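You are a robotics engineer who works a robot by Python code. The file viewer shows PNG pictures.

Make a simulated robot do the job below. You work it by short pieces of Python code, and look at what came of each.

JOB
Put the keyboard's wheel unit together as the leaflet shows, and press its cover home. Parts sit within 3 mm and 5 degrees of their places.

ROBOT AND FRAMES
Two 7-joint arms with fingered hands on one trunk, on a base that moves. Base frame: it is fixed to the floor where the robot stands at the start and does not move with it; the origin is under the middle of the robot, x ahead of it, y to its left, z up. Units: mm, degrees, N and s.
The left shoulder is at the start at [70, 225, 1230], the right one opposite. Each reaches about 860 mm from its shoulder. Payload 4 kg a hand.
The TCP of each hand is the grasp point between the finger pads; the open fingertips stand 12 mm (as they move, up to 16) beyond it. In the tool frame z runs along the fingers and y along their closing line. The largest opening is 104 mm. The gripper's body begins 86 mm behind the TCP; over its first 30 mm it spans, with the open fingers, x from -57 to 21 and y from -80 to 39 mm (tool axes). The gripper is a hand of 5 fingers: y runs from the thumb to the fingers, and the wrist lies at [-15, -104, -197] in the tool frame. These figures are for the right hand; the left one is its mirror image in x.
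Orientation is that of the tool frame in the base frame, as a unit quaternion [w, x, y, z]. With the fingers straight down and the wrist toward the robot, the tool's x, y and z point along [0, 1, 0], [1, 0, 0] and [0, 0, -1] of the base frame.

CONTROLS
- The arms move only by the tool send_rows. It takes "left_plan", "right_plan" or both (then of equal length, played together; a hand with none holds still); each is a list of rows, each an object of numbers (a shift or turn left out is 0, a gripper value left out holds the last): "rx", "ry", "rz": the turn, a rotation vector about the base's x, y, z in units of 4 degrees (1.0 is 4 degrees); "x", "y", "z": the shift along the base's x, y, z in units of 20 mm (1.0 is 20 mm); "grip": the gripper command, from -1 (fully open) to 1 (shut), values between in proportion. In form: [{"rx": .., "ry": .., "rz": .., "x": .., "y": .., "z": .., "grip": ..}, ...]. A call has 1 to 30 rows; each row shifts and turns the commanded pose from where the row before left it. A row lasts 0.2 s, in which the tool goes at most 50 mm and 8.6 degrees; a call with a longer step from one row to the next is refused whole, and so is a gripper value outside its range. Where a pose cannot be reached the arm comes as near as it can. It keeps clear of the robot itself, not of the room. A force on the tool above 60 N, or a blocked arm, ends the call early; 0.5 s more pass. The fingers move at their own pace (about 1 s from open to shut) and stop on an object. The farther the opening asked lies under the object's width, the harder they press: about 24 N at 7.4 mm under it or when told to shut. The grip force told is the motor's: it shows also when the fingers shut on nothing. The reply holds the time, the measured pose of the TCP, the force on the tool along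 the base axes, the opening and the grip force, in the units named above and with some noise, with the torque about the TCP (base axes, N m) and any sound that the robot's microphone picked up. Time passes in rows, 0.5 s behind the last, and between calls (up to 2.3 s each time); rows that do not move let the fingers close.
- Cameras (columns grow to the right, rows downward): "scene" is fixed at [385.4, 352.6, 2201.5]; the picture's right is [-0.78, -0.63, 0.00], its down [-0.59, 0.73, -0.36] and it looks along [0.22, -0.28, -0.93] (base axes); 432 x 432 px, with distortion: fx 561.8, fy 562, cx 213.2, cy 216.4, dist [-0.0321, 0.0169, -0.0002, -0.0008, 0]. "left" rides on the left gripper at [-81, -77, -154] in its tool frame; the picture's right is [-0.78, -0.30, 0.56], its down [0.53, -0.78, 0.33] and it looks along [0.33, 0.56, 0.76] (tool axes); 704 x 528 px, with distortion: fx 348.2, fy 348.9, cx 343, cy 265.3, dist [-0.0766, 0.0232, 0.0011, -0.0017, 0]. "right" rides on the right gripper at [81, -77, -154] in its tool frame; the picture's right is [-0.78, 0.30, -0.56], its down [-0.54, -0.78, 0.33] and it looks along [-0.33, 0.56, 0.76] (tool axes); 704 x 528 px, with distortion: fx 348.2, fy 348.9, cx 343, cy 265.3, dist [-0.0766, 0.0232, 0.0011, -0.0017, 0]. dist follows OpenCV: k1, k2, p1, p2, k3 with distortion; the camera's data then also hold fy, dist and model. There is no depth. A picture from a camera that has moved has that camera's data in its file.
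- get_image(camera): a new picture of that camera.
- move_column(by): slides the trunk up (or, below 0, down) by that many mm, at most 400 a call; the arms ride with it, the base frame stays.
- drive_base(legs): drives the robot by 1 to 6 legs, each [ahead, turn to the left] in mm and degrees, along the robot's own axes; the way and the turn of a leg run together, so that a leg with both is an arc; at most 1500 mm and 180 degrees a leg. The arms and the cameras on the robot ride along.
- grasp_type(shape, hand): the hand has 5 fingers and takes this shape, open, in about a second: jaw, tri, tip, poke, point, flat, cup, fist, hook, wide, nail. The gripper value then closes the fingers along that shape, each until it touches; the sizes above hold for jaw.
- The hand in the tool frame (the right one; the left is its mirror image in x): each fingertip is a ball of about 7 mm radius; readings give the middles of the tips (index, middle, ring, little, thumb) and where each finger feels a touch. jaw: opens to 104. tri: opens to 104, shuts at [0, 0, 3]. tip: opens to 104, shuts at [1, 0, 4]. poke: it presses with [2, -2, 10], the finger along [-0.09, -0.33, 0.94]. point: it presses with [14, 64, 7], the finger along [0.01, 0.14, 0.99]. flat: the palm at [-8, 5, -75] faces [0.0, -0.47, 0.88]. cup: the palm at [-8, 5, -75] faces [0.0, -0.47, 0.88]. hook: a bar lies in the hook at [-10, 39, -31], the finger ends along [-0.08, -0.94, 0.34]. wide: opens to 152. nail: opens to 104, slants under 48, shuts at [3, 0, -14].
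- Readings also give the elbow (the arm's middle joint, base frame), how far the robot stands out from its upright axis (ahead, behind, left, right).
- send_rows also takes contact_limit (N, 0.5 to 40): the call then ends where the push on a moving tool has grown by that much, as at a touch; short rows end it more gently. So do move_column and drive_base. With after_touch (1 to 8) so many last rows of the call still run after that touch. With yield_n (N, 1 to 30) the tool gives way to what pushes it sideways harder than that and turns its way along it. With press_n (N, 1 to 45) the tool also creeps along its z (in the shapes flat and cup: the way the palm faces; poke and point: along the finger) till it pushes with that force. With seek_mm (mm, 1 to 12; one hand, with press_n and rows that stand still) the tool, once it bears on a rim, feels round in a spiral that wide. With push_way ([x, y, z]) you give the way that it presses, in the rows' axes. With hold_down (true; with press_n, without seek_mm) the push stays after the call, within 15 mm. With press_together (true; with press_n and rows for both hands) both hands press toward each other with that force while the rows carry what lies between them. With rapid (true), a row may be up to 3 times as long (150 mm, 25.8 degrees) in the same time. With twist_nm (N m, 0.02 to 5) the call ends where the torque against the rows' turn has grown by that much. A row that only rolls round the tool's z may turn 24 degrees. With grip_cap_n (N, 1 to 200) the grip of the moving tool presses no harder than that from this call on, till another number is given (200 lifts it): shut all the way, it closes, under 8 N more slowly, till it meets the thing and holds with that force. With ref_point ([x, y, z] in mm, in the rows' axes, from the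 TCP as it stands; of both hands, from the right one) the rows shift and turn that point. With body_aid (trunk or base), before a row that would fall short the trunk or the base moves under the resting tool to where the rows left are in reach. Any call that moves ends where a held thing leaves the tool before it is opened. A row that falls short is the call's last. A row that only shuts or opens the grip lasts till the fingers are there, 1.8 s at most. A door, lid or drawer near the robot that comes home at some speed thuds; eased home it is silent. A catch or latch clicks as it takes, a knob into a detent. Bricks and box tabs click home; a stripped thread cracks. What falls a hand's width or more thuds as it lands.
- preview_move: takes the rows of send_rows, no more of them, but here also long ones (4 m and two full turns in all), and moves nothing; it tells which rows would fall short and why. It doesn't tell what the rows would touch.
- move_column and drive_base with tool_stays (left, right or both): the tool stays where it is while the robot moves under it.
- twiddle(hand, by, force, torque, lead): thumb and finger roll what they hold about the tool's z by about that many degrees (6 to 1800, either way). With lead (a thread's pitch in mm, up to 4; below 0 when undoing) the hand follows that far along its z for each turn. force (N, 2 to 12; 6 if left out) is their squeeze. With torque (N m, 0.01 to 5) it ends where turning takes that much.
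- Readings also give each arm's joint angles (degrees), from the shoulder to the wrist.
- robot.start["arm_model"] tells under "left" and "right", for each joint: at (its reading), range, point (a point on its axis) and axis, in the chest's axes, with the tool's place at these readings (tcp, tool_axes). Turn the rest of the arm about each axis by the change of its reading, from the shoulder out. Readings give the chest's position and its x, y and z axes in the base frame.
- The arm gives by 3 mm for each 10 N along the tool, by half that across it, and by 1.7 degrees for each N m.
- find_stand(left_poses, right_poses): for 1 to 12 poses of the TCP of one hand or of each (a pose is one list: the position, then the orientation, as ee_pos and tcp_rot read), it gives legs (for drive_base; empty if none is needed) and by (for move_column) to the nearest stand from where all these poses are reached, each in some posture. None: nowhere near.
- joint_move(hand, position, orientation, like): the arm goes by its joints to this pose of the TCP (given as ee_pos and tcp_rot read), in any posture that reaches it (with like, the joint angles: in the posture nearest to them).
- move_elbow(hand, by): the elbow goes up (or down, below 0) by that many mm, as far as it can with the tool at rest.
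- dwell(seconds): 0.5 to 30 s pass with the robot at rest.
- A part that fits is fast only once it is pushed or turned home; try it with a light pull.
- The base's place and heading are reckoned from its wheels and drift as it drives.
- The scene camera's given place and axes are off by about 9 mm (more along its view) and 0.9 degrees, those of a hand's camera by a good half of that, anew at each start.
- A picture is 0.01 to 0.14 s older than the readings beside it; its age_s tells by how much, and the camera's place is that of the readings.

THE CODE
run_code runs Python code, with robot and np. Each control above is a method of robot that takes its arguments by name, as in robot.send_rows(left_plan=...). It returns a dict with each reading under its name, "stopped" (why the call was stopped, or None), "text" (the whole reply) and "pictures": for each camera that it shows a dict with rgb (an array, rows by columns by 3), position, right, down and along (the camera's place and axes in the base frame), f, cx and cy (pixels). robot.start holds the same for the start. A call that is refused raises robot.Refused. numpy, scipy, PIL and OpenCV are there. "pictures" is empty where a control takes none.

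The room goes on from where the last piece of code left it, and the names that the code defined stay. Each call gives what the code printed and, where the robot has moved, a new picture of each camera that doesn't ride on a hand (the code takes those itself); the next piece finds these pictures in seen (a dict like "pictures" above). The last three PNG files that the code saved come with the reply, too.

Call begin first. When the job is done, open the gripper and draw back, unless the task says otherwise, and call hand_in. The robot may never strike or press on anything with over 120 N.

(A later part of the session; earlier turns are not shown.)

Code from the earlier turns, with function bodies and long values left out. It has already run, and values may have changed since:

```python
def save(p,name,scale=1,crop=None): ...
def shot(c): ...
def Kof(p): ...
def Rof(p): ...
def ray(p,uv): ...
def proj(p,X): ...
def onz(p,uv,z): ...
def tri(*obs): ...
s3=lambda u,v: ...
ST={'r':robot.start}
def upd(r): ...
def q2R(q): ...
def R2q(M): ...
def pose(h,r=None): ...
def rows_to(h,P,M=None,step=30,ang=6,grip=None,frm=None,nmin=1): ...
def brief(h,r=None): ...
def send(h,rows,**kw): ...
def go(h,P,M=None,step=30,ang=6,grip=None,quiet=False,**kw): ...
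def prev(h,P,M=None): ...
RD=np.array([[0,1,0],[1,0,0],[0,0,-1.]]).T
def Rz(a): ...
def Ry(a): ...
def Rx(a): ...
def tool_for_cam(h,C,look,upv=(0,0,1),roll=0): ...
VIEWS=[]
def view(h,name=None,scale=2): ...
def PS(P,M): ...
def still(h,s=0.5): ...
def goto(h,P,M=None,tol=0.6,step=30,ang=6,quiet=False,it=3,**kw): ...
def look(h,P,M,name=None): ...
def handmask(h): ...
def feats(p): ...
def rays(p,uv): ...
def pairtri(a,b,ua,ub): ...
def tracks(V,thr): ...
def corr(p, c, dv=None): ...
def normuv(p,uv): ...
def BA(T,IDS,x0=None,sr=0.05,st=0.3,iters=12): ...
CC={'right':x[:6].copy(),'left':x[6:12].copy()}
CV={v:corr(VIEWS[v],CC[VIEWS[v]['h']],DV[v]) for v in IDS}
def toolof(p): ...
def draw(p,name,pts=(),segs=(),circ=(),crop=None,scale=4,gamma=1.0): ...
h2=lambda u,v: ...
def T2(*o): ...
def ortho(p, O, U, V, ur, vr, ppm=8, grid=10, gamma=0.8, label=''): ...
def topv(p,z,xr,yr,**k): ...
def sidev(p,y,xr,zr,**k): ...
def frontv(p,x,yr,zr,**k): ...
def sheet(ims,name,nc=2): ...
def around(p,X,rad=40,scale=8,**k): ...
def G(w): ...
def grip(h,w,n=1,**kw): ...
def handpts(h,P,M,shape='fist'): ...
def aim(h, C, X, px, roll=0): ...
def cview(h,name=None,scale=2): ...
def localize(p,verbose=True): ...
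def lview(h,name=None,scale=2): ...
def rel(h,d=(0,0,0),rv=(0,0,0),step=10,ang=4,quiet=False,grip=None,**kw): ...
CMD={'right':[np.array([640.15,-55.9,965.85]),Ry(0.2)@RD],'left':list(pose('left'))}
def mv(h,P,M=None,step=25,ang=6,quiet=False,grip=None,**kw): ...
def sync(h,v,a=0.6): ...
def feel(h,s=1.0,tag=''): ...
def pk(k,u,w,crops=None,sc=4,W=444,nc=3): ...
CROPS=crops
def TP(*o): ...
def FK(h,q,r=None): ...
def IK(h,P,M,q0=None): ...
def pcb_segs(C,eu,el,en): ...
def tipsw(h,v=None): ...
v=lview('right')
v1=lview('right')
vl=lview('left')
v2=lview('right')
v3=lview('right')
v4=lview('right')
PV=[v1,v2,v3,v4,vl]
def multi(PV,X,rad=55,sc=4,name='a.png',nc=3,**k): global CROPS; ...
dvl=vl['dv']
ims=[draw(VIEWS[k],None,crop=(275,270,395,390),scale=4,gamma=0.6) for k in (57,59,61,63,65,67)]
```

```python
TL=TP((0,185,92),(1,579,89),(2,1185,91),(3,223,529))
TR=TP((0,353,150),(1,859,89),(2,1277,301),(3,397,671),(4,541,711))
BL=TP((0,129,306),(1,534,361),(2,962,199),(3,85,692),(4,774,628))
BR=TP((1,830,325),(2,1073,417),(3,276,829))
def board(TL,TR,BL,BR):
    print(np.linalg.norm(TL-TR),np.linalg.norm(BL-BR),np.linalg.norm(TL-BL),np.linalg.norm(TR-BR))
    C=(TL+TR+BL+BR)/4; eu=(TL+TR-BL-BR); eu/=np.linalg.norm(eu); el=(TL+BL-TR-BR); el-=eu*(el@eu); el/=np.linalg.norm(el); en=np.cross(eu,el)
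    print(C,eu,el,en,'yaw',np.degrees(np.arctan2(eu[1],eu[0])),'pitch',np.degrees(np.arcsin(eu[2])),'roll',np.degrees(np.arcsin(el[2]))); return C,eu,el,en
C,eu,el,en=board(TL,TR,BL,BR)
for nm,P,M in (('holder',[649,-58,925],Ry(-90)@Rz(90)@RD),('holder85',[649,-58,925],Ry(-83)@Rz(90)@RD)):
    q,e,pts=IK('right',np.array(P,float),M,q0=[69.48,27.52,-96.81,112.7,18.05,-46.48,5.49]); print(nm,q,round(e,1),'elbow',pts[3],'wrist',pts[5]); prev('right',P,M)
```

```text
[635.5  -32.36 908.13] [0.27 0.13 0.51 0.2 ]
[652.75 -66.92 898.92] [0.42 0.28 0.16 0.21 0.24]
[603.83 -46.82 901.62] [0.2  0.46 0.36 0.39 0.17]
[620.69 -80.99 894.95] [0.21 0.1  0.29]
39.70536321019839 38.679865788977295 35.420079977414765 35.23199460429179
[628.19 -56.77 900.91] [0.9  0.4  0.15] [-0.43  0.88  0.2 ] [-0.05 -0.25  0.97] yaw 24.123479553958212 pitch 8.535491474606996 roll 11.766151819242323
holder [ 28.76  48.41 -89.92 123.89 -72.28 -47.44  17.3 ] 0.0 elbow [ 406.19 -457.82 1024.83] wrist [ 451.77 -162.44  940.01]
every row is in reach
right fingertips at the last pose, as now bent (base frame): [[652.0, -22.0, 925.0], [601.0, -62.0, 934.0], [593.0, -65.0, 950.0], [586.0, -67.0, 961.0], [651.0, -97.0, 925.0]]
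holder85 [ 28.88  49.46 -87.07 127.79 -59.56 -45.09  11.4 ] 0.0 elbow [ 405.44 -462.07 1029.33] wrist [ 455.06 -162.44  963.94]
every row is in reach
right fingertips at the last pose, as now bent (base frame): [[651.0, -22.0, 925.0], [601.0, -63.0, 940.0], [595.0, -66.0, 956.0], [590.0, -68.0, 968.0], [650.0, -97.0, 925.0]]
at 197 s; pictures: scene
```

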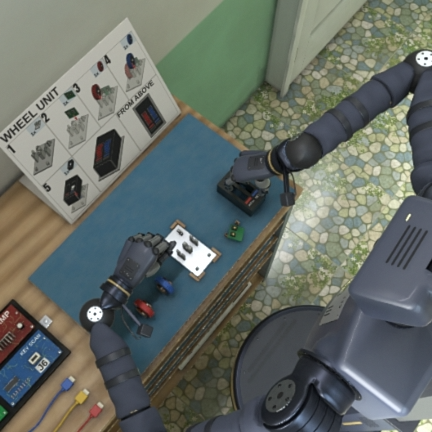

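```python
sync('right',v4,0.8)
mv('right',[630,-30,985],RD)
r=upd(robot.grasp_type(shape='nail',hand='right'))
P,M=aim('left',(632,215,1020),(630,-30,992),(560,330),35); print(P,handpts('left',P,M).min(0)); 
CMD['left']=list(vl['tool']); mv('left',P,M); still('left')
ims=[]
for w in (46,42,36):
    grip('right',w,n=6); r=still('right',1.0); print(r['right_fingertips'][0],r['right_fingertips'][4])
    if w==46: v=lview('right'); sync('right',v)
    q=lview('left'); Pt,Mt=v['tool']
    ims.append(ortho(q,Pt+Mt@[2,0,0],Mt[:,1],Mt[:,2],(-66,66),(-32,2),ppm=10,grid=5,gamma=0.55,label=w))
sheet(ims,'a.png',1)
```

```text
sync [ 0.73  0.58 -0.3 ] [ 0.39 -0.01  0.19]
right t 199.2 pos [629.5 -29.7 984.6] rv [-0.08  0.24 -0.24] F [0.6, 0.3, 0.4] T [0.06, 0.03, -0.03] w 60.3 gf 0.0 stop None
[ 714.35   46.47 1053.63] [ 631.5    44.97 1005.48]
left t 201.5 pos [ 715.3   46.6 1051.2] rv [-52.73 -60.56 -78.04] F [-0.6, -0.1, 0.2] T [0.01, -0.02, 0.0] w 95.9 gf 0.0 stop None
w 46.1 gf 0.1 F [-0.3, -1.2, 0.0] [[1.4, 29.0, -13.3], [-10.1, -3.5, -47.5], [-24.8, -7.7, -55.7], [-36.8, -9.6, -61.6], [1.0, -31.0, -15.0]] None
[1.4, 29.0, -13.3] [1.0, -31.0, -15.0]
view 76 [ 553.    53.1 1138.7]
  loc n 251 inl 222 dv [ 0.01  0.08  0.04 -0.45  0.43 -0.07] sd [0.13 0.18 0.33] | TCP [628.68 -28.54 984.49] rv [-0.15  0.21 -0.09]
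  sync [-1.32  1.46 -0.51] [-0.15  0.21 -0.09]
view 77 [ 631.9  215.6 1018.4]
  loc n 168 inl 133 dv [ 0.03 -0.05 -0.1  -0.08 -0.11 -0.01] sd [0.33 0.33 0.34] | TCP [ 714.39   47.16 1052.42] rv [-52.74 -60.46 -78.06]
w 41.4 gf 0.1 F [-0.2, 0.4, 0.1] [[0.9, 27.5, -13.6], [-10.1, -3.5, -47.5], [-24.8, -7.7, -55.7], [-36.8, -9.6, -61.6], [1.0, -28.8, -15.2]] None
[0.9, 27.5, -13.6] [1.0, -28.8, -15.2]
view 78 [ 631.9  215.6 1018.4]
  loc n 175 inl 145 dv [ 0.03 -0.07 -0.11  0.15 -0.12 -0.19] sd [0.24 0.31 0.27] | TCP [ 714.57   47.13 1052.3 ] rv [-52.75 -60.47 -78.08]
w 36.0 gf 0.1 F [-0.3, -0.8, -0.4] [[2.8, 24.4, -13.8], [-10.1, -3.5, -47.5], [-24.8, -6.5, -56.2], [-36.0, -7.2, -62.5], [1.5, -26.2, -15.5]] None
[2.8, 24.4, -13.8] [1.5, -26.2, -15.5]
view 79 [ 631.9  215.6 1018.4]
  loc n 172 inl 144 dv [ 0.03 -0.07 -0.1   0.06 -0.12 -0.12] sd [0.28 0.31 0.29] | TCP [ 714.51   47.13 1052.34] rv [-52.74 -60.47 -78.07]
at 211 s; pictures: scene, a.png
```

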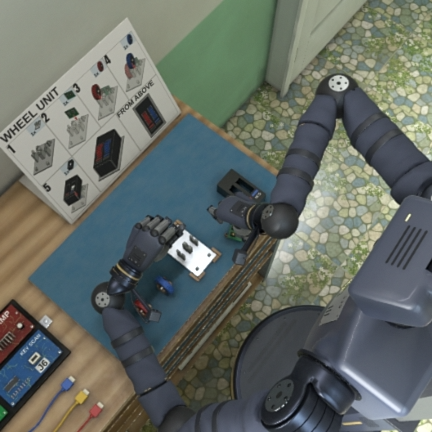

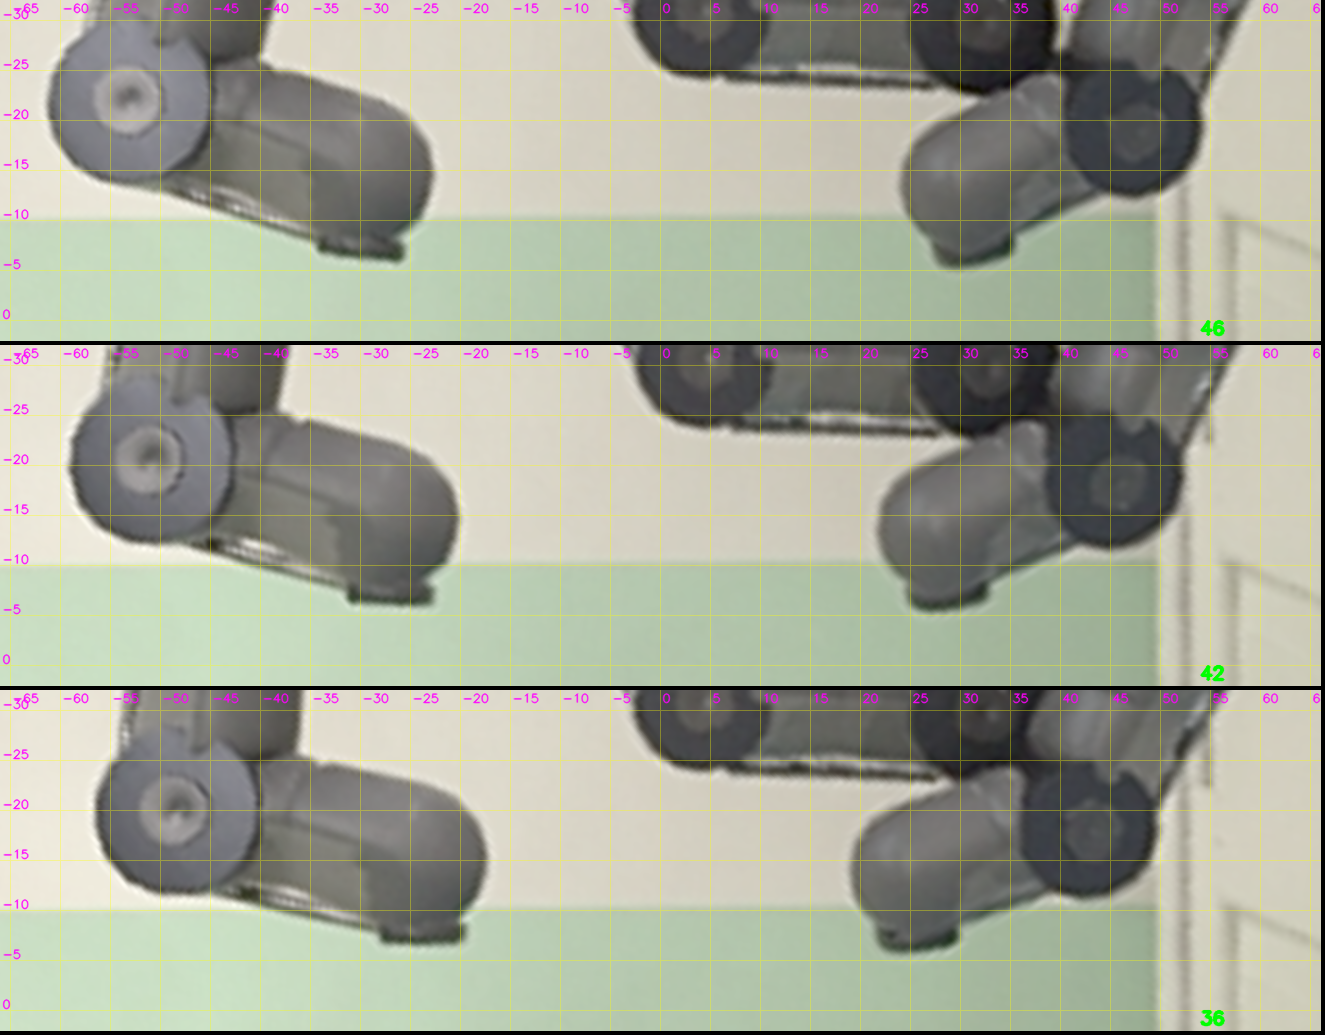

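```python
def lfix(q,a=0.8): sync('left',q,a)
lfix(q)
NOTCH=np.array([1.5,0.9,-9.7])
Mg=Rz(24.1)@Ry(-7.5)@Rx(9)@RD
Pg=C-0.5*el-0.8*en-Mg@NOTCH; print(Pg)
grip('right',44,n=3)
mv('right',Pg+[0,0,40],Mg)
P,M=aim('left',(565,215,1015),(628,-57,902),(540,330),35); print(P,handpts('left',P,M).min(0),handpts('left',P,M)[-2]); qq,e,pts=IK('left',P,M); print(qq,e,pts[3])
prev('left',P,M)
```

```text
sync [ 0.16  0.66 -1.29] [-0.09 -0.13  0.09]
[628.79 -56.82 890.18]
w 43.7 gf 0.0 F [0.6, -1.0, 0.3] [[0.8, 28.6, -14.5], [-10.1, -3.5, -47.5], [-24.8, -6.5, -56.2], [-36.0, -7.2, -62.5], [0.2, -29.5, -15.0]] None
right t 213.2 pos [628.7 -57.  932.2] rv [10.22 -5.64 24.45] F [0.5, 0.9, -0.5] T [-0.02, -0.04, -0.01] w 43.7 gf 0.0 stop None
[679.7   63.79 997.89] [564.61  44.77 959.57] [ 648.05  283.34 1023.31]
[  9.97  25.47 -11.34 105.56 111.37 -61.95 -74.54] 0.00017135941032384684 [359.56 363.83 940.14]
every row is in reach
left fingertips at the last pose, as now bent (base frame): [[660.0, 112.0, 1029.0], [675.0, 116.0, 1027.0], [689.0, 125.0, 1030.0], [700.0, 131.0, 1032.0], [657.0, 66.0, 1025.0]]
at 213 s; pictures: scene
```

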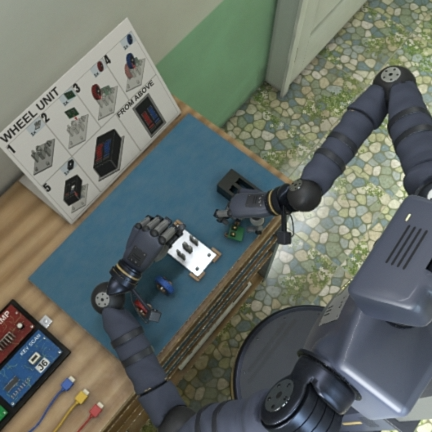

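```python
P,M=aim('left',(575,225,1030),(628,-57,902),(540,330),35)
mv('left',P,M); print(ST['r']['left_elbow'])
still('right'); v=lview('right'); sync('right',v,0.8)
mv('right',Pg+[0,0,3],Mg,step=6,contact_limit=3); feel('right'); v=lview('right'); sync('right',v); vl=lview('left')
def show(v,vl,name='b.png',ctr=None):
    Pt,Mt=v['tool']; d=(Pt-vl['position']); d/=np.linalg.norm(d); U=Mt[:,1]-d*(d@Mt[:,1]); U/=np.linalg.norm(U); V=np.cross(d,U); V*=np.sign(V@Mt[:,2])
    a=ortho(vl,Pt+Mt@(NOTCH if ctr is None else ctr),U,V,(-50,50),(-25,20),ppm=8,grid=5,gamma=0.55)
    b=draw(v,None,crop=(270,235,440,385),scale=4,gamma=0.6)
    sheet([a,b],name,2)
show(v,vl)
```

```text
left t 214.4 pos [ 684.4   70.  1008.7] rv [-34.91 -47.16 -76.13] F [-0.4, -0.1, 0.2] T [0.0, -0.01, 0.01] w 95.9 gf 0.1 stop None
[392.0, 440.5, 1004.9]
view 80 [ 516.2  -45.3 1084.3]
  loc n 413 inl 373 dv [-0.06  0.01  0.03 -0.31 -0.1   0.32] sd [0.06 0.14 0.18] | TCP [628.35 -57.53 931.34] rv [10.28 -5.55 24.55]
  sync [-0.44 -0.71  1.16] [-0.13 -0.09 -0.07]
right t 216.9 pos [628.8 -58.6 893.4] rv [10.22 -5.64 24.45] F [0.0, -0.2, -0.3] T [0.02, 0.01, -0.02] w 43.7 gf 0.0 stop None
 p [628.9, -58.7, 893.5] F [-0.19, -0.05, -0.07] w 43.7 gf 0.1 tips [0.8, 28.6, -14.5] [-10.1, -3.5, -47.5] [0.2, -29.5, -15.0] touch [] 
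view 81 [ 517.9  -45.3 1046.2]
  loc n 357 inl 313 dv [-0.   -0.06  0.02 -1.38 -0.26  0.03] sd [0.09 0.32 0.3 ] | TCP [628.95 -57.72 892.93] rv [10.27 -5.54 24.54]
  sync [ 0.16 -0.9  -0.25] [-0.14 -0.08 -0.08]
view 82 [ 576.   227.3 1030.7]
  loc n 40 inl 25 dv [-0.04  0.01 -0.11  0.11 -1.39  0.14] sd [0.46 0.43 0.41] | TCP [ 684.24   70.7  1007.86] rv [-35.14 -47.26 -76.17]
at 218 s; pictures: scene, b.png
```

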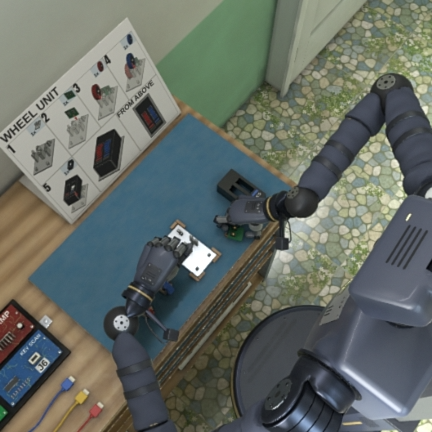

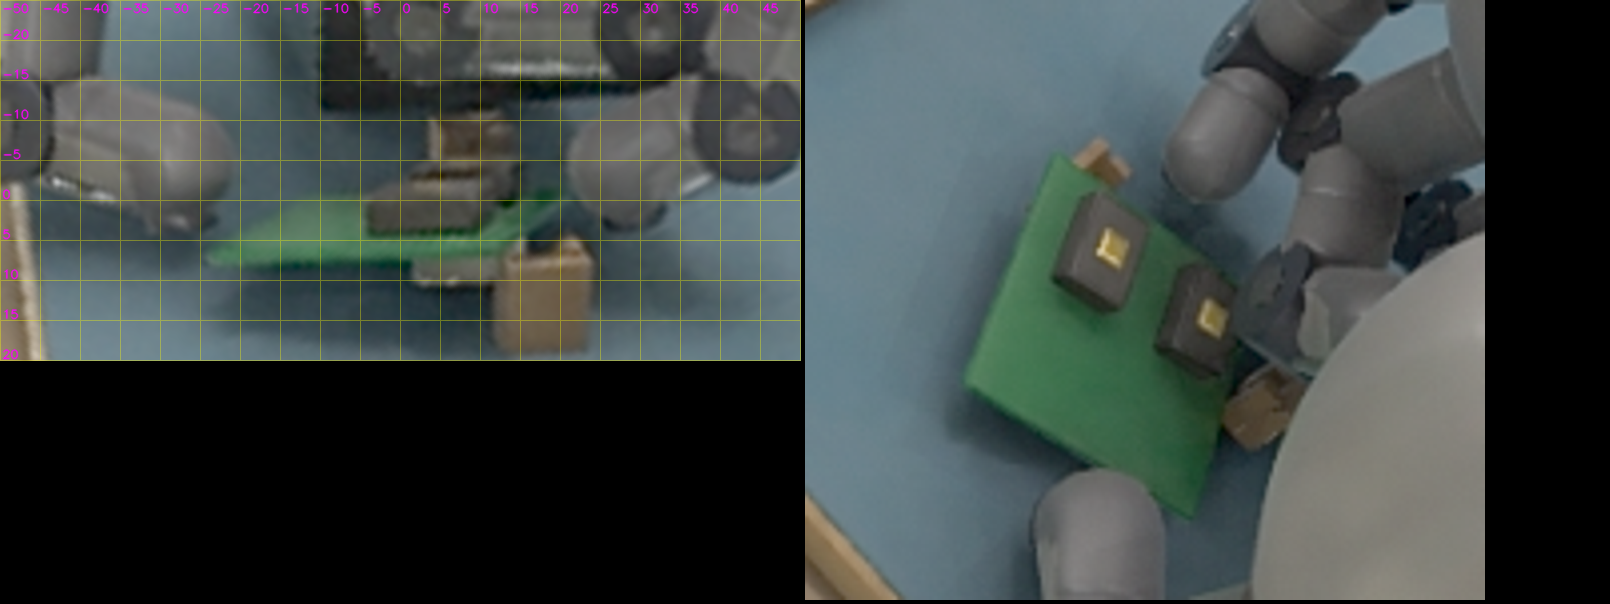

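```python
mv('right',CMD['right'][0]+[0,0.5,-4],step=1.5,contact_limit=2.5); feel('right'); v=lview('right'); q=corr(view('left'),CC['left'],vl['dv']); show(v,q)
```

```text
right t 219.2 pos [629.7 -57.2 889.2] rv [10.22 -5.48 24.61] F [0.1, 0.2, 1.0] T [-0.03, 0.01, -0.01] w 44.1 gf 0.1 stop stopped in row 3 (right hand): the force on the tool changed by as much as was asked; the commanded pose now lies on the row's line, as far along as the tool got
    right_touch: [-, -, -, -, [-4.0, -33.0, -7.4]]
['time_s: 219.2', 'left_ee_pos: [684.7, 69.7, 1008.7]']
 p [629.7, -57.2, 889.2] F [0.8, 0.38, 0.88] w 44.1 gf 0.1 tips [0.8, 28.6, -14.5] [-10.1, -3.5, -47.5] [0.7, -30.8, -14.5] touch [[-3.0, -33.4, -7.2]] 
view 83 [ 517.4  -45.8 1042.8]
  loc n 335 inl 298 dv [-0.03  0.08  0.11 -0.52  0.45 -0.25] sd [0.1  0.35 0.31] | TCP [629.35 -57.48 889.28] rv [10.25 -5.55 24.58]
view 84 [ 576.   227.3 1030.6]
at 220 s; pictures: scene, b.png
```

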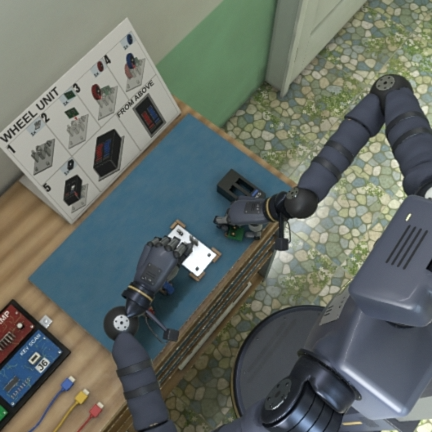

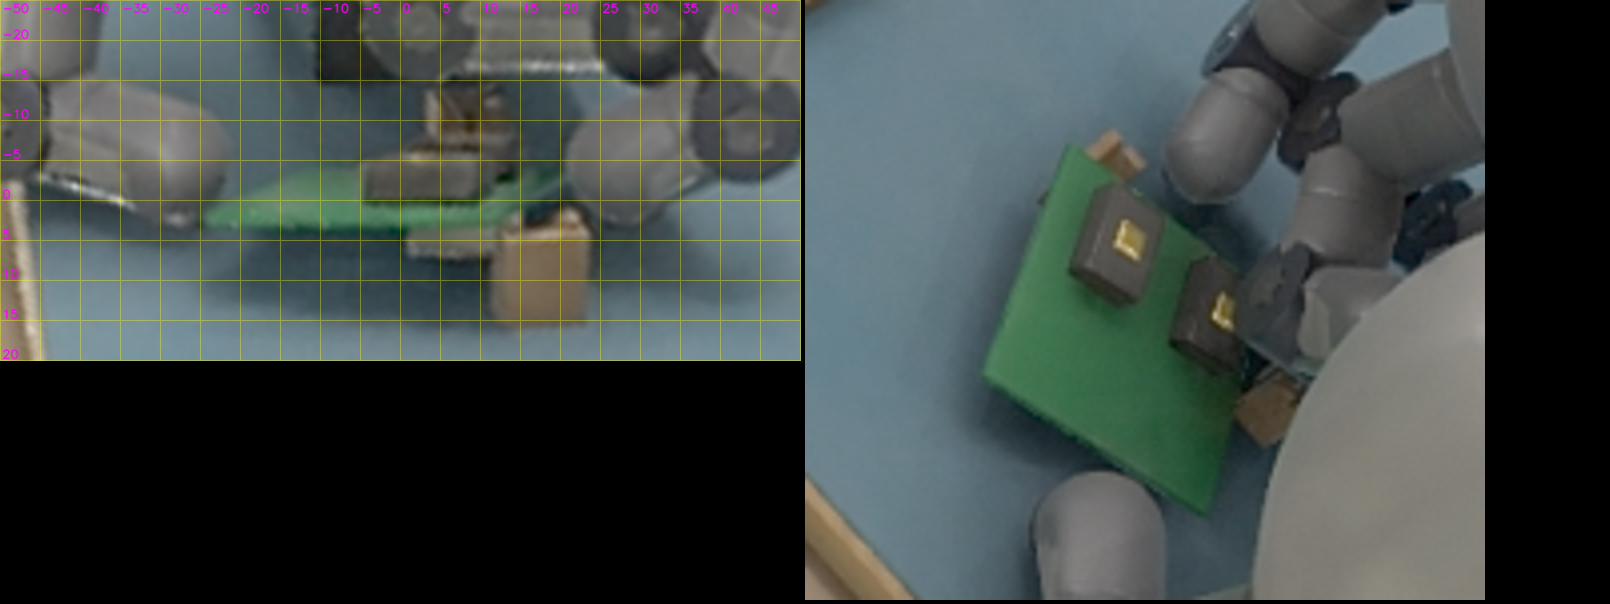

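```python
CMD['right']=[v['tool'][0].copy(),CMD['right'][1]]
grip('right',0,n=4,grip_cap_n=5); feel('right'); v=lview('right'); q=corr(view('left'),CC['left'],vl['dv']); show(v,q)
```

```text
w 30.9 gf 4.9 F [-0.6, -2.0, 1.2] [[3.3, 21.0, -14.3], [-8.9, -3.0, -57.4], [-25.6, -6.4, -62.6], [-35.8, -7.0, -68.6], [2.0, -24.5, -15.4]] None
 p [629.3, -57.6, 889.6] F [-0.67, -1.13, 2.02] w 30.9 gf 4.9 tips [3.3, 21.0, -14.3] [-9.4, -2.8, -56.9] [2.0, -24.5, -15.4] touch [[2.4, 16.3, -11.5], [2.1, -18.8, -9.2]] 
view 85 [ 516.7  -46.2 1043.3]
  loc n 356 inl 307 dv [-0.07  0.05  0.09 -0.42  0.05 -0.09] sd [0.09 0.35 0.31] | TCP [628.88 -58.09 890.01] rv [10.31 -5.6  24.59]
view 86 [ 575.7  227.1 1030.8]
at 223 s; pictures: scene, b.png
```

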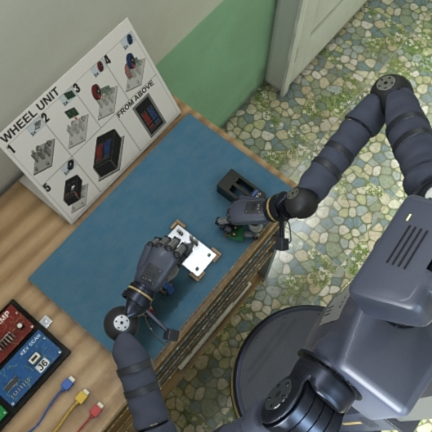

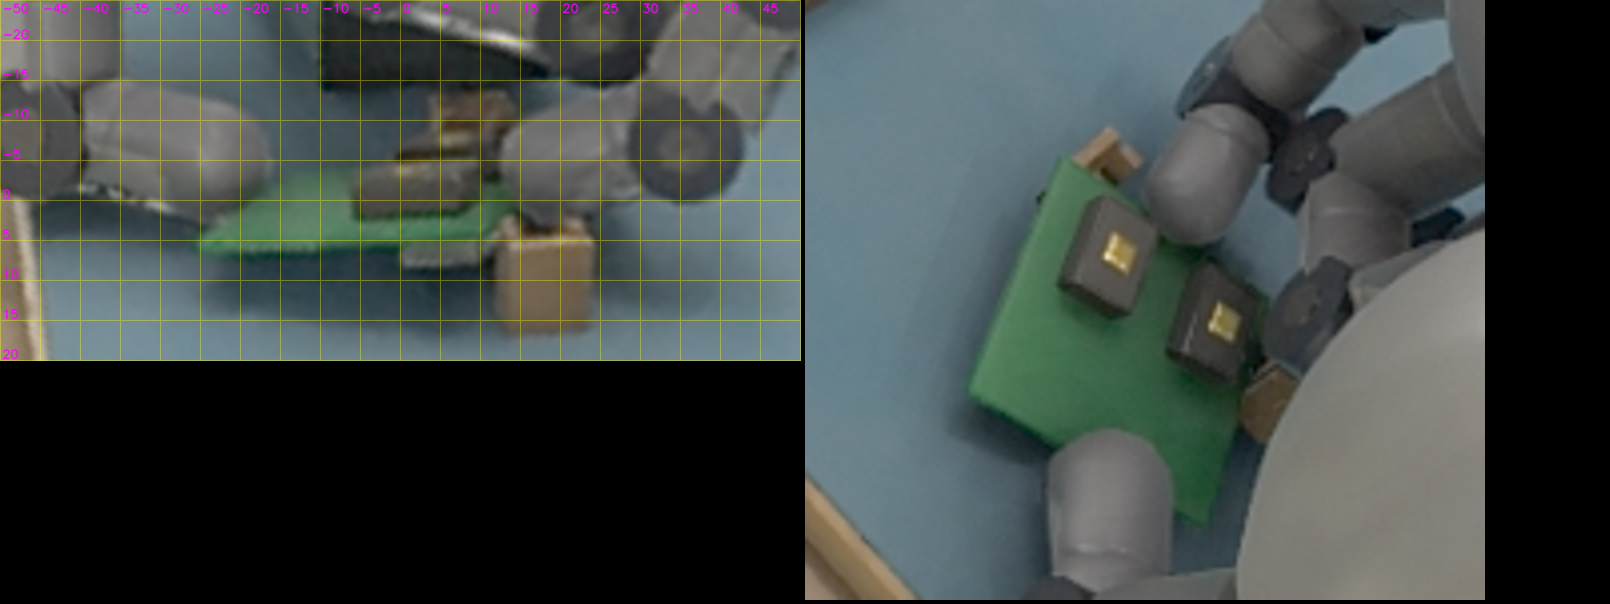

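```python
def pics(tag):
    v=corr(view('right'),CC['right']); q=corr(view('left'),CC['left'],vl['dv']); Pt,Mt=CMD['right']
    d=(Pt-q['position']); d/=np.linalg.norm(d); U=Mt[:,1]-d*(d@Mt[:,1]); U/=np.linalg.norm(U); V=np.cross(d,U); V*=np.sign(V@Mt[:,2])
    return [ortho(q,Pt+Mt@NOTCH,U,V,(-45,45),(-20,20),ppm=8,grid=5,gamma=0.55,label=tag),draw(v,None,crop=(290,250,430,375),scale=3,gamma=0.6)]
ims=[]
mv('right',CMD['right'][0]+[0,0,5],step=1.5,quiet=True); r=feel('right'); ims+=pics('up5')
for k in range(2):
    if r['right_width']<25: break
    rows=[{'z':0.07},{'z':0.07},{'z':-0.07},{'z':-0.07}]*3
    send('right',rows); r=feel('right'); ims+=pics('w%d'%k)
sheet(ims,'b.png',2)
```

```text
p [628.0, -56.5, 893.5] F [0.02, -0.1, -0.03] w 30.3 gf 5.7 tips [3.3, 21.0, -14.3] [-9.4, -2.8, -56.9] [2.0, -24.5, -15.4] touch [[1.2, 16.9, -10.5], [3.0, -19.7, -9.3]] 
view 87 [ 515.9  -44.8 1047.5]
view 88 [ 576.   227.3 1030.7]
 p [627.1, -58.3, 893.7] F [-0.2, 0.19, 0.19] w 30.3 gf 5.0 tips [3.3, 21.0, -14.3] [-9.4, -2.8, -56.9] [2.0, -24.5, -15.4] touch [[1.2, 17.0, -9.9], [2.9, -18.6, -9.8]] 
view 89 [ 516.9  -45.1 1047.4]
view 90 [ 576.   227.3 1030.7]
 p [630.7, -58.1, 893.8] F [0.02, 0.06, -0.55] w 30.3 gf 5.2 tips [3.3, 21.0, -14.3] [-9.4, -2.8, -56.9] [2.0, -24.5, -15.4] touch [[1.4, 17.2, -9.9], [2.5, -18.6, -8.8]] 
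view 91 [ 516.5  -45.3 1047.7]
view 92 [ 576.   227.3 1030.7]
at 233 s; pictures: scene, b.png
```

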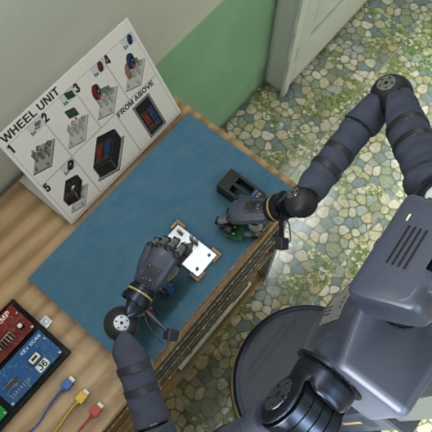

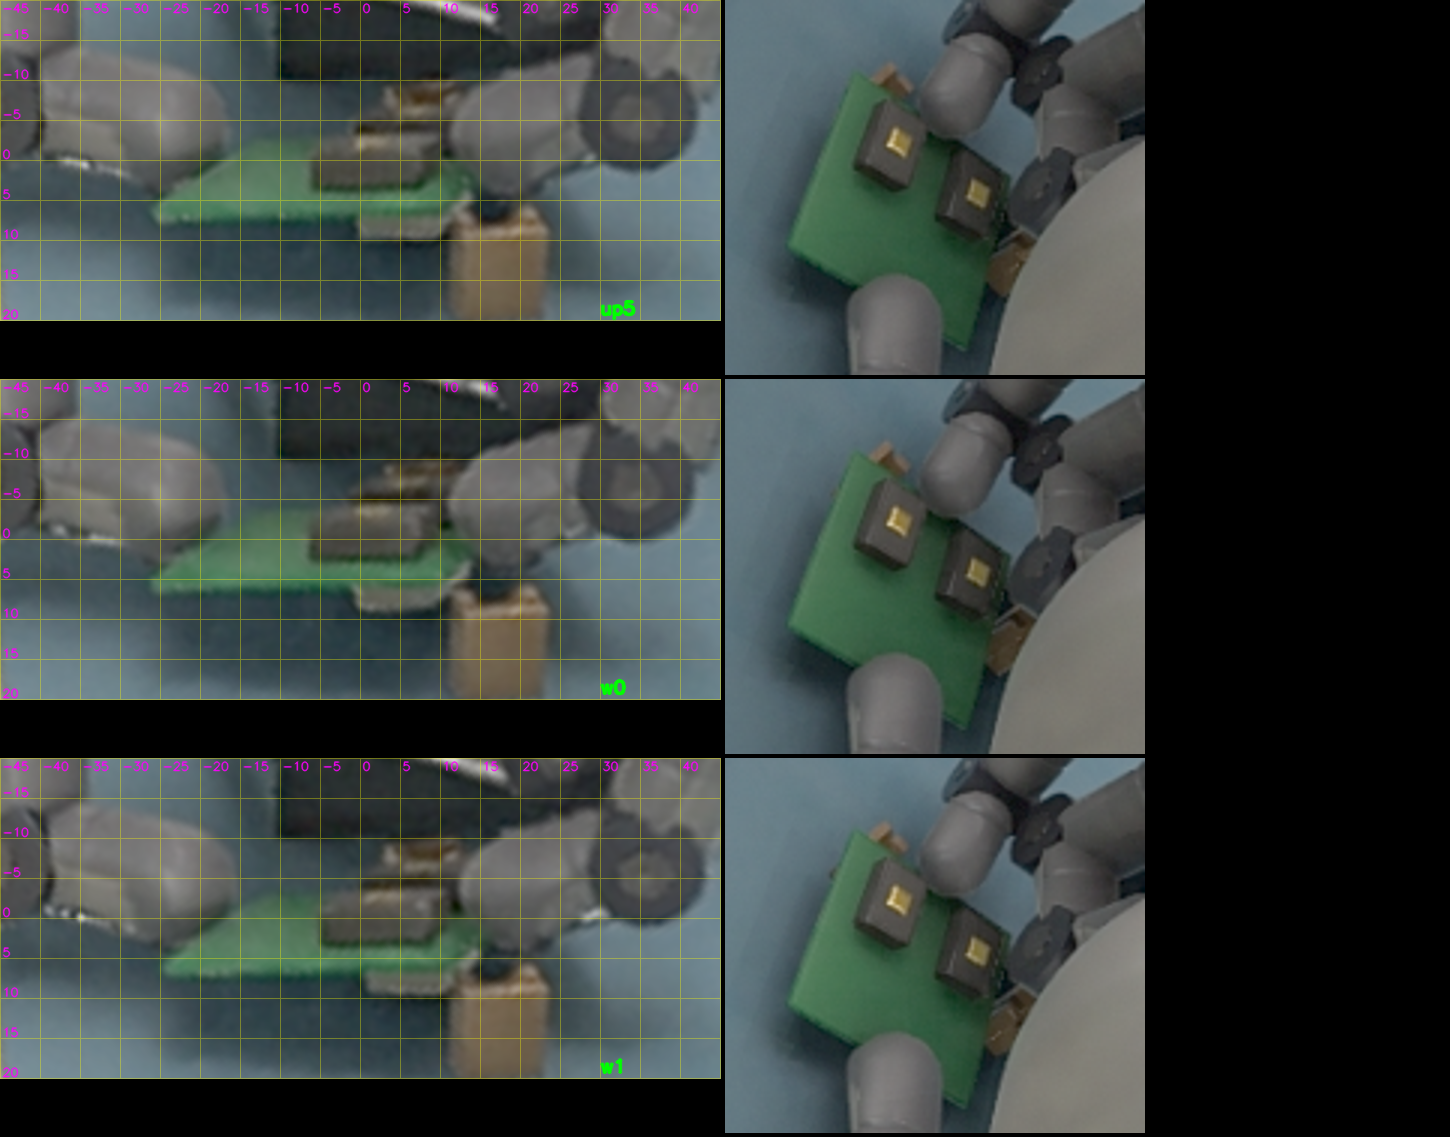

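```python
r=mv('right',CMD['right'][0]+[0,0,20],step=3); 
if not r['stopped']:
    r=mv('right',[700,-50,914],RD,step=8,ang=3)
if not r['stopped']:
    r=mv('right',[790,-40,900],RD,step=10)
feel('right'); v=lview('right'); sync('right',v); save(v,'a.png',2)
```

```text
right t 234.4 pos [629.5 -56.5 914.5] rv [10.22 -5.48 24.45] F [0.4, -0.7, -0.1] T [0.02, -0.01, -0.03] w 30.3 gf 5.1 stop None
    right_touch: [[1.3, 16.9, -10.3], -, -, -, [2.5, -19.2, -8.5]]
right t 236.9 pos [698.8 -49.1 914.8] rv [0.24 0.24 0.  ] F [-0.3, -0.4, -0.7] T [0.01, -0.01, -0.03] w 30.3 gf 4.7 stop None
    right_touch: [[0.7, 17.1, -10.1], -, -, -, [2.7, -18.4, -9.4]]
right t 239.2 pos [788.6 -40.6 901.8] rv [0.16 0.32 0.  ] F [-0.4, 0.7, -0.5] T [-0.01, -0.01, 0.01] w 30.0 gf 5.5 stop None
    right_touch: [[0.7, 17.0, -9.0], -, -, -, [2.4, -19.0, -8.6]]
 p [788.3, -40.8, 901.7] F [-0.13, 0.15, -0.2] w 30.0 gf 5.2 tips [3.3, 21.0, -14.3] [-9.4, -2.8, -56.9] [2.0, -24.5, -15.4] touch [[1.0, 17.1, -9.8], [2.4, -19.3, -9.1]] 
view 93 [ 712.9   40.5 1056. ]
  loc n 235 inl 183 dv [-0.07  0.01  0.08 -0.38 -0.38  0.55] sd [0.07 0.09 0.16] | TCP [789.   -40.75 901.95] rv [0.25 0.14 0.01]
  sync [-1.   -0.75  1.95] [0.25 0.14 0.01]
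at 240 s; pictures: scene, a.png
```

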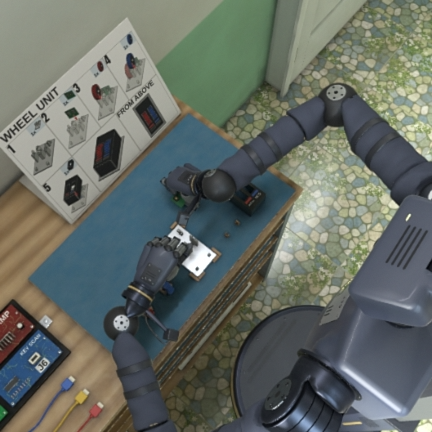

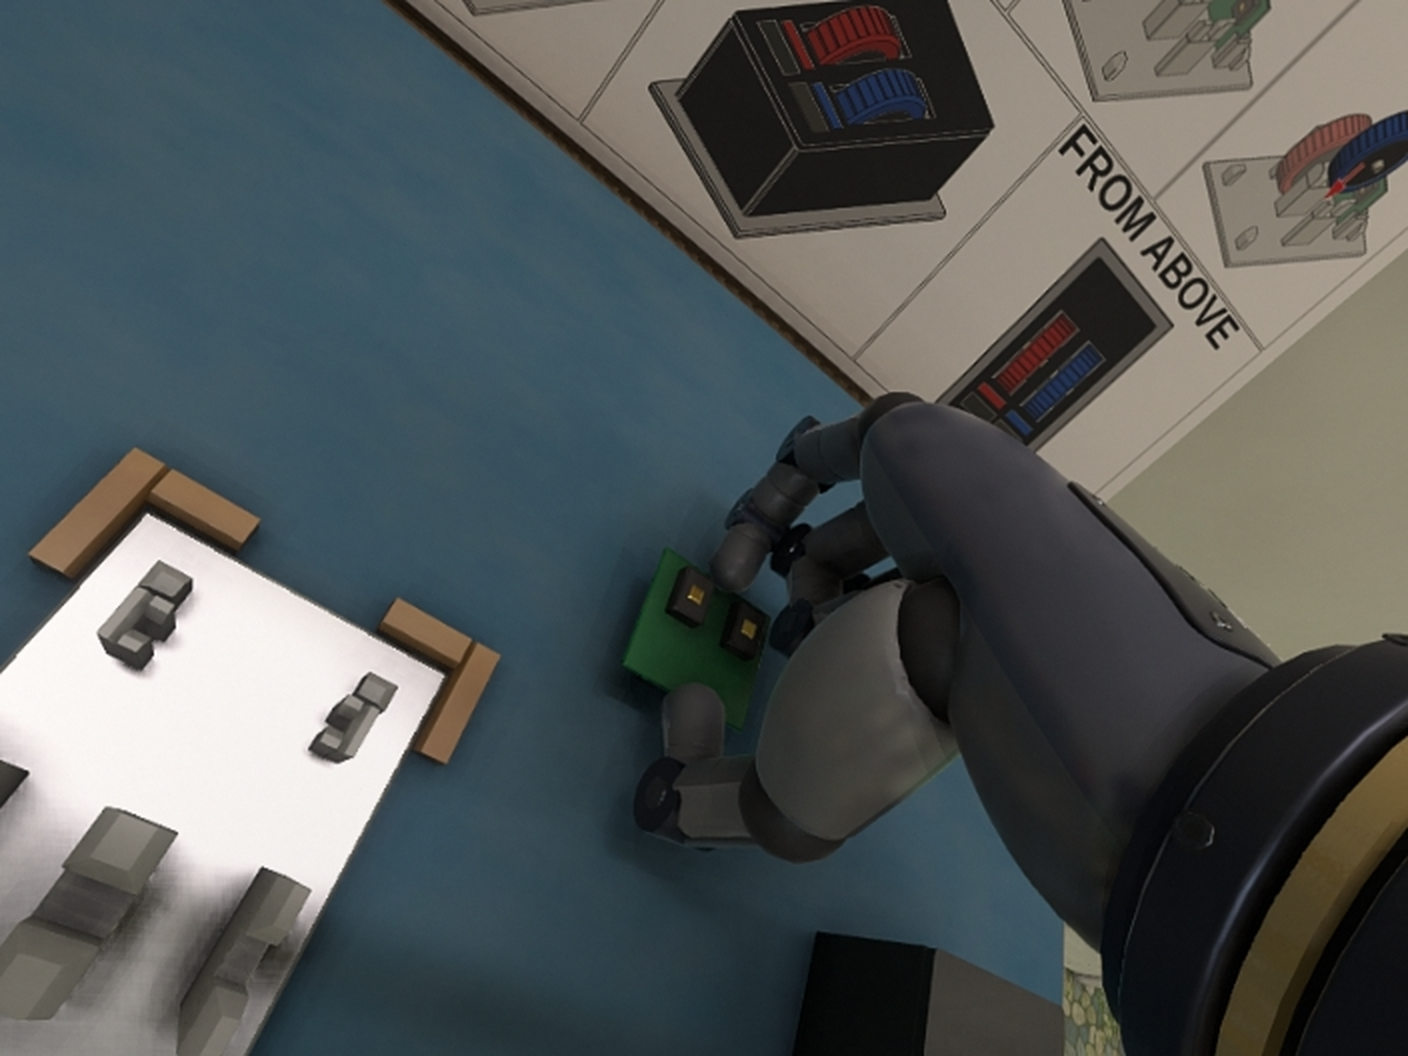

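```python
vslot=v
mv('right',[790,-40,891.2],RD,step=1.5,contact_limit=1.5); feel('right')
grip('right',44,n=3); feel('right')
mv('right',CMD['right'][0]+[0,0,25],step=4)
P,M=aim('left',(790,270,1000),(790,-40,900),(540,330),30); print(P,handpts('left',P,M).min(0),handpts('left',P,M)[-2]); qq,e,pts=IK('left',P,M); print(qq,e,pts[3])
still('right'); v1=lview('right'); sync('right',v1)
mv('right',[810,-60,935],Rz(50)@RD); still('right'); v2=lview('right'); sync('right',v2)
mv('right',[830,-10,935],Rz(90)@RD); still('right'); v3=lview('right'); sync('right',v3)
PV=[v1,v2,v3]; multi(PV,(790,-40,900))
```

```text
right t 242.1 pos [791.3 -39.  891.1] rv [0.16 0.32 0.  ] F [-0.5, 0.0, -0.2] T [-0.02, 0.01, -0.04] w 30.0 gf 4.4 stop None
    right_touch: [[1.2, 16.9, -10.4], -, -, -, [2.8, -18.8, -9.1]]
 p [791.4, -39.1, 890.9] F [-0.18, 0.08, 0.05] w 30.0 gf 5.0 tips [3.3, 21.0, -14.3] [-9.4, -2.8, -56.9] [2.0, -24.5, -15.4] touch [[0.7, 17.5, -10.2], [3.2, -18.4, -9.1]] 
w 43.8 gf 0.0 F [-0.2, 0.5, -0.1] [[1.8, 28.8, -14.5], [-8.8, -3.4, -48.2], [-25.2, -8.3, -56.3], [-37.3, -7.2, -62.7], [1.1, -28.2, -15.5]] None
 p [791.4, -39.1, 891.0] F [-0.23, -0.16, -0.08] w 43.8 gf 0.0 tips [1.8, 28.8, -14.5] [-9.4, -4.3, -47.5] [1.1, -28.2, -15.5] touch [] 
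right t 247.3 pos [790.8 -40.4 914.8] rv [0.16 0.32 0.  ] F [-0.5, 0.6, 0.5] T [-0.05, 0.0, -0.02] w 43.8 gf 0.0 stop None
[871.61  98.16 988.87] [789.45  87.91 949.4 ] [885.07 320.88 996.87]
[  64.99    9.09  -12.16    7.32  109.99  -98.4  -106.61] 3.9544386524287147 [ 593.16  274.87 1111.38]
view 94 [ 713.3   41.8 1069.9]
  loc n 277 inl 213 dv [-0.09 -0.06  0.    0.52 -0.55  0.42] sd [0.11 0.15 0.2 ] | TCP [790.22 -39.6  915.67] rv [0.24 0.18 0.04]
  sync [ 0.22  0.4  -0.53] [0.24 0.18 0.04]
right t 250.8 pos [809.2 -58.5 935.2] rv [ 0.   -0.33 50.12] F [0.1, -0.3, 0.8] T [-0.03, -0.01, 0.01] w 43.8 gf 0.2 stop None
view 95 [ 696.1  -66.5 1086.6]
  loc n 321 inl 261 dv [ 0.03 -0.03  0.    0.68  0.18  1.1 ] sd [0.13 0.21 0.2 ] | TCP [809.23 -58.98 934.1 ] rv [ 0.1  -0.31 50.18]
  sync [-0.77  1.02 -0.9 ] [ 0.21 -0.23  0.18]
right t 253.9 pos [831.6  -9.8 935.3] rv [ 0.09 -0.09 89.77] F [0.2, -0.6, 0.2] T [-0.03, -0.02, -0.02] w 43.8 gf 0.1 stop None
view 96 [ 749.5  -87.8 1089.6]
  loc n 163 inl 117 dv [-0.03 -0.02  0.    0.21  0.38 -0.27] sd [0.26 0.12 0.14] | TCP [831.37 -10.33 935.45] rv [ 0.17 -0.11 89.84]
  sync [ 1.37 -0.33  0.45] [ 0.18  0.04 -0.16]
at 254 s; pictures: scene, a.png
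```

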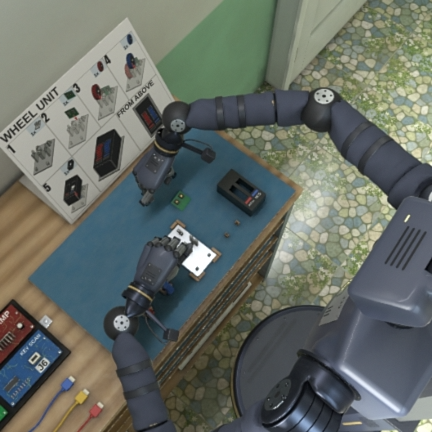

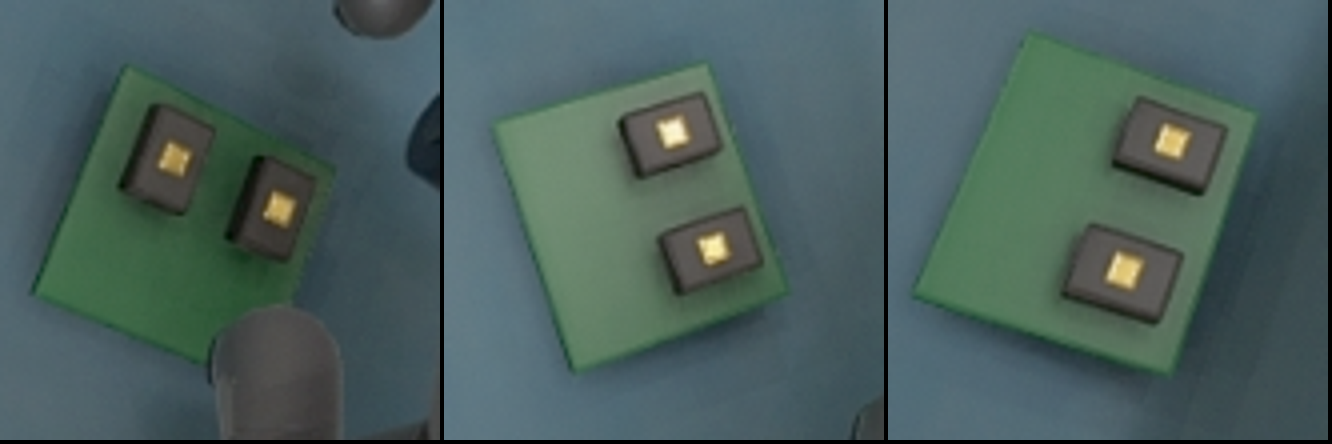

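```python
TL=TP((0,126,65),(1,708,63),(2,1257,113))
TR=TP((0,335,169),(1,790,293),(2,1171,373))
BL=TP((0,33,291),(1,494,125),(2,1031,33))
BR=TP((1,574,372),(2,914,294))
C,eu,el,en=board(TL,TR,BL,BR)
sheet([topv(q,z,(720,752),(20,82),ppm=11,grid=5,label='%g'%z) for q in (vslot,v1) for z in (896,913)],'a.png',2)
```

```text
[802.85 -16.02 902.05] [0.18 0.4  0.27]
[806.58 -55.02 902.37] [0.16 0.31 0.18]
[769.01 -19.22 893.66] [0.13 0.32 0.22]
[772.08 -58.45 895.13] [0.12 0.12]
39.1830004099223 39.37299468737835 35.01235756953614 35.414373192096896
[787.63 -37.18 898.3 ] [0.97 0.09 0.22] [-0.09  1.   -0.02] [-0.22  0.    0.97] yaw 5.541668248145946 pitch 12.826184210087339 roll -1.3590148659457417
at 254 s; pictures: a.png
```

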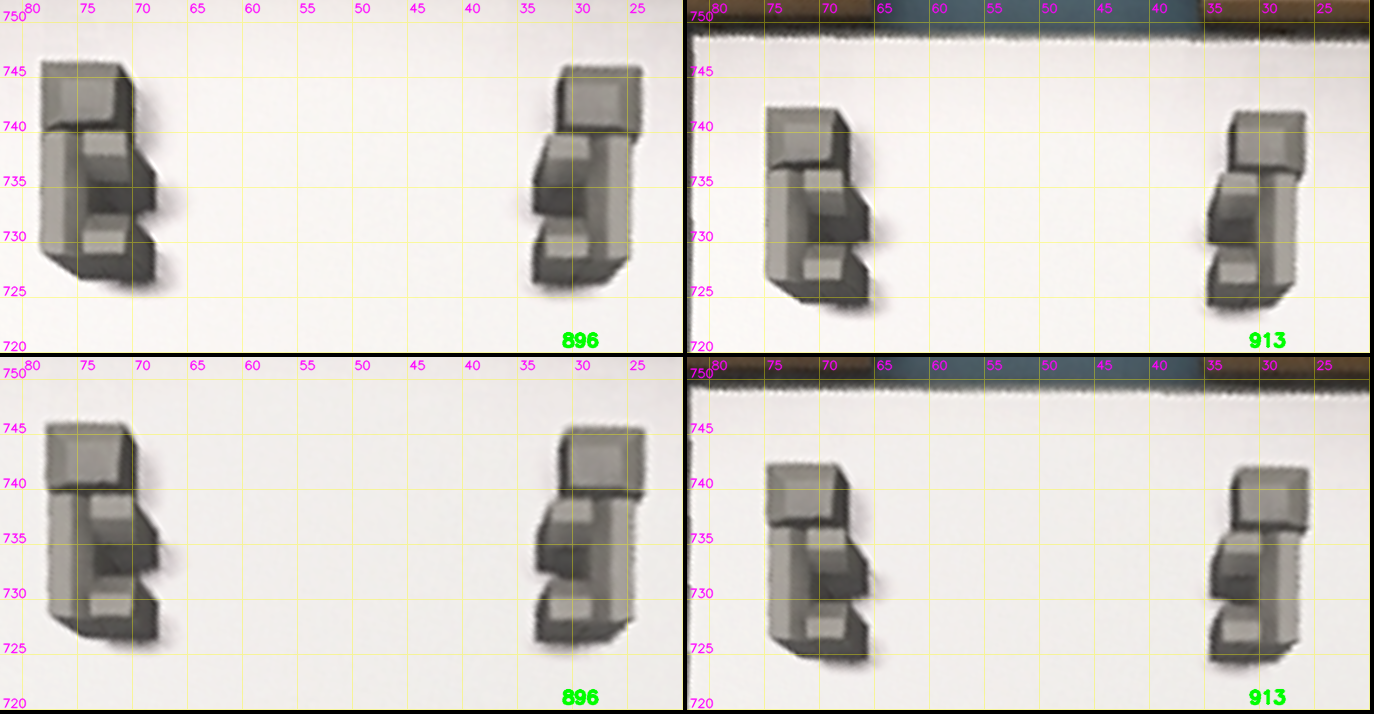

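```python
BOARD=(C.copy(),eu.copy(),el.copy(),en.copy())
mv('right',[800,-60,1000],Rz(90)@RD)
r=upd(robot.grasp_type(shape='tri',hand='right'))
mv('right',[750,-110,990],Rz(90)@RD); still('right'); v1=lview('right'); sync('right',v1)
sheet([topv(q,935,(615,745),(-182,-105),ppm=6,grid=10,gamma=0.5) for q in (v1,CV[14],CV[15])],'a.png',3)
sheet([sidev(q,y,(615,745),(885,945),ppm=6,grid=10,gamma=0.5) for q,y in ((CV[19],-115),(CV[22],-115),(CV[15],-172),(vl,-115))],'b.png',2)
```

```text
right t 255.7 pos [ 801.2  -61.3 1000.1] rv [ 0.09 -0.27 89.77] F [0.1, 0.9, 0.5] T [-0.04, 0.0, 0.0] w 43.8 gf 0.0 stop None
right t 257.9 pos [ 751.8 -110.6  989.2] rv [ 0.18 -0.18 89.77] F [-0.1, -0.1, 0.5] T [-0.02, -0.01, 0.0] w 97.8 gf 0.0 stop None
view 97 [ 670.1 -184.7 1144.2]
  loc n 229 inl 189 dv [ 0.01  0.07 -0.07  0.19 -1.38 -0.16] sd [0.1  0.05 0.14] | TCP [ 751.88 -108.94  990.16] rv [ 0.2  -0.11 89.85]
  sync [1.88 1.06 0.16] [ 0.19  0.06 -0.14]
at 259 s; pictures: scene, a.png, b.png
```

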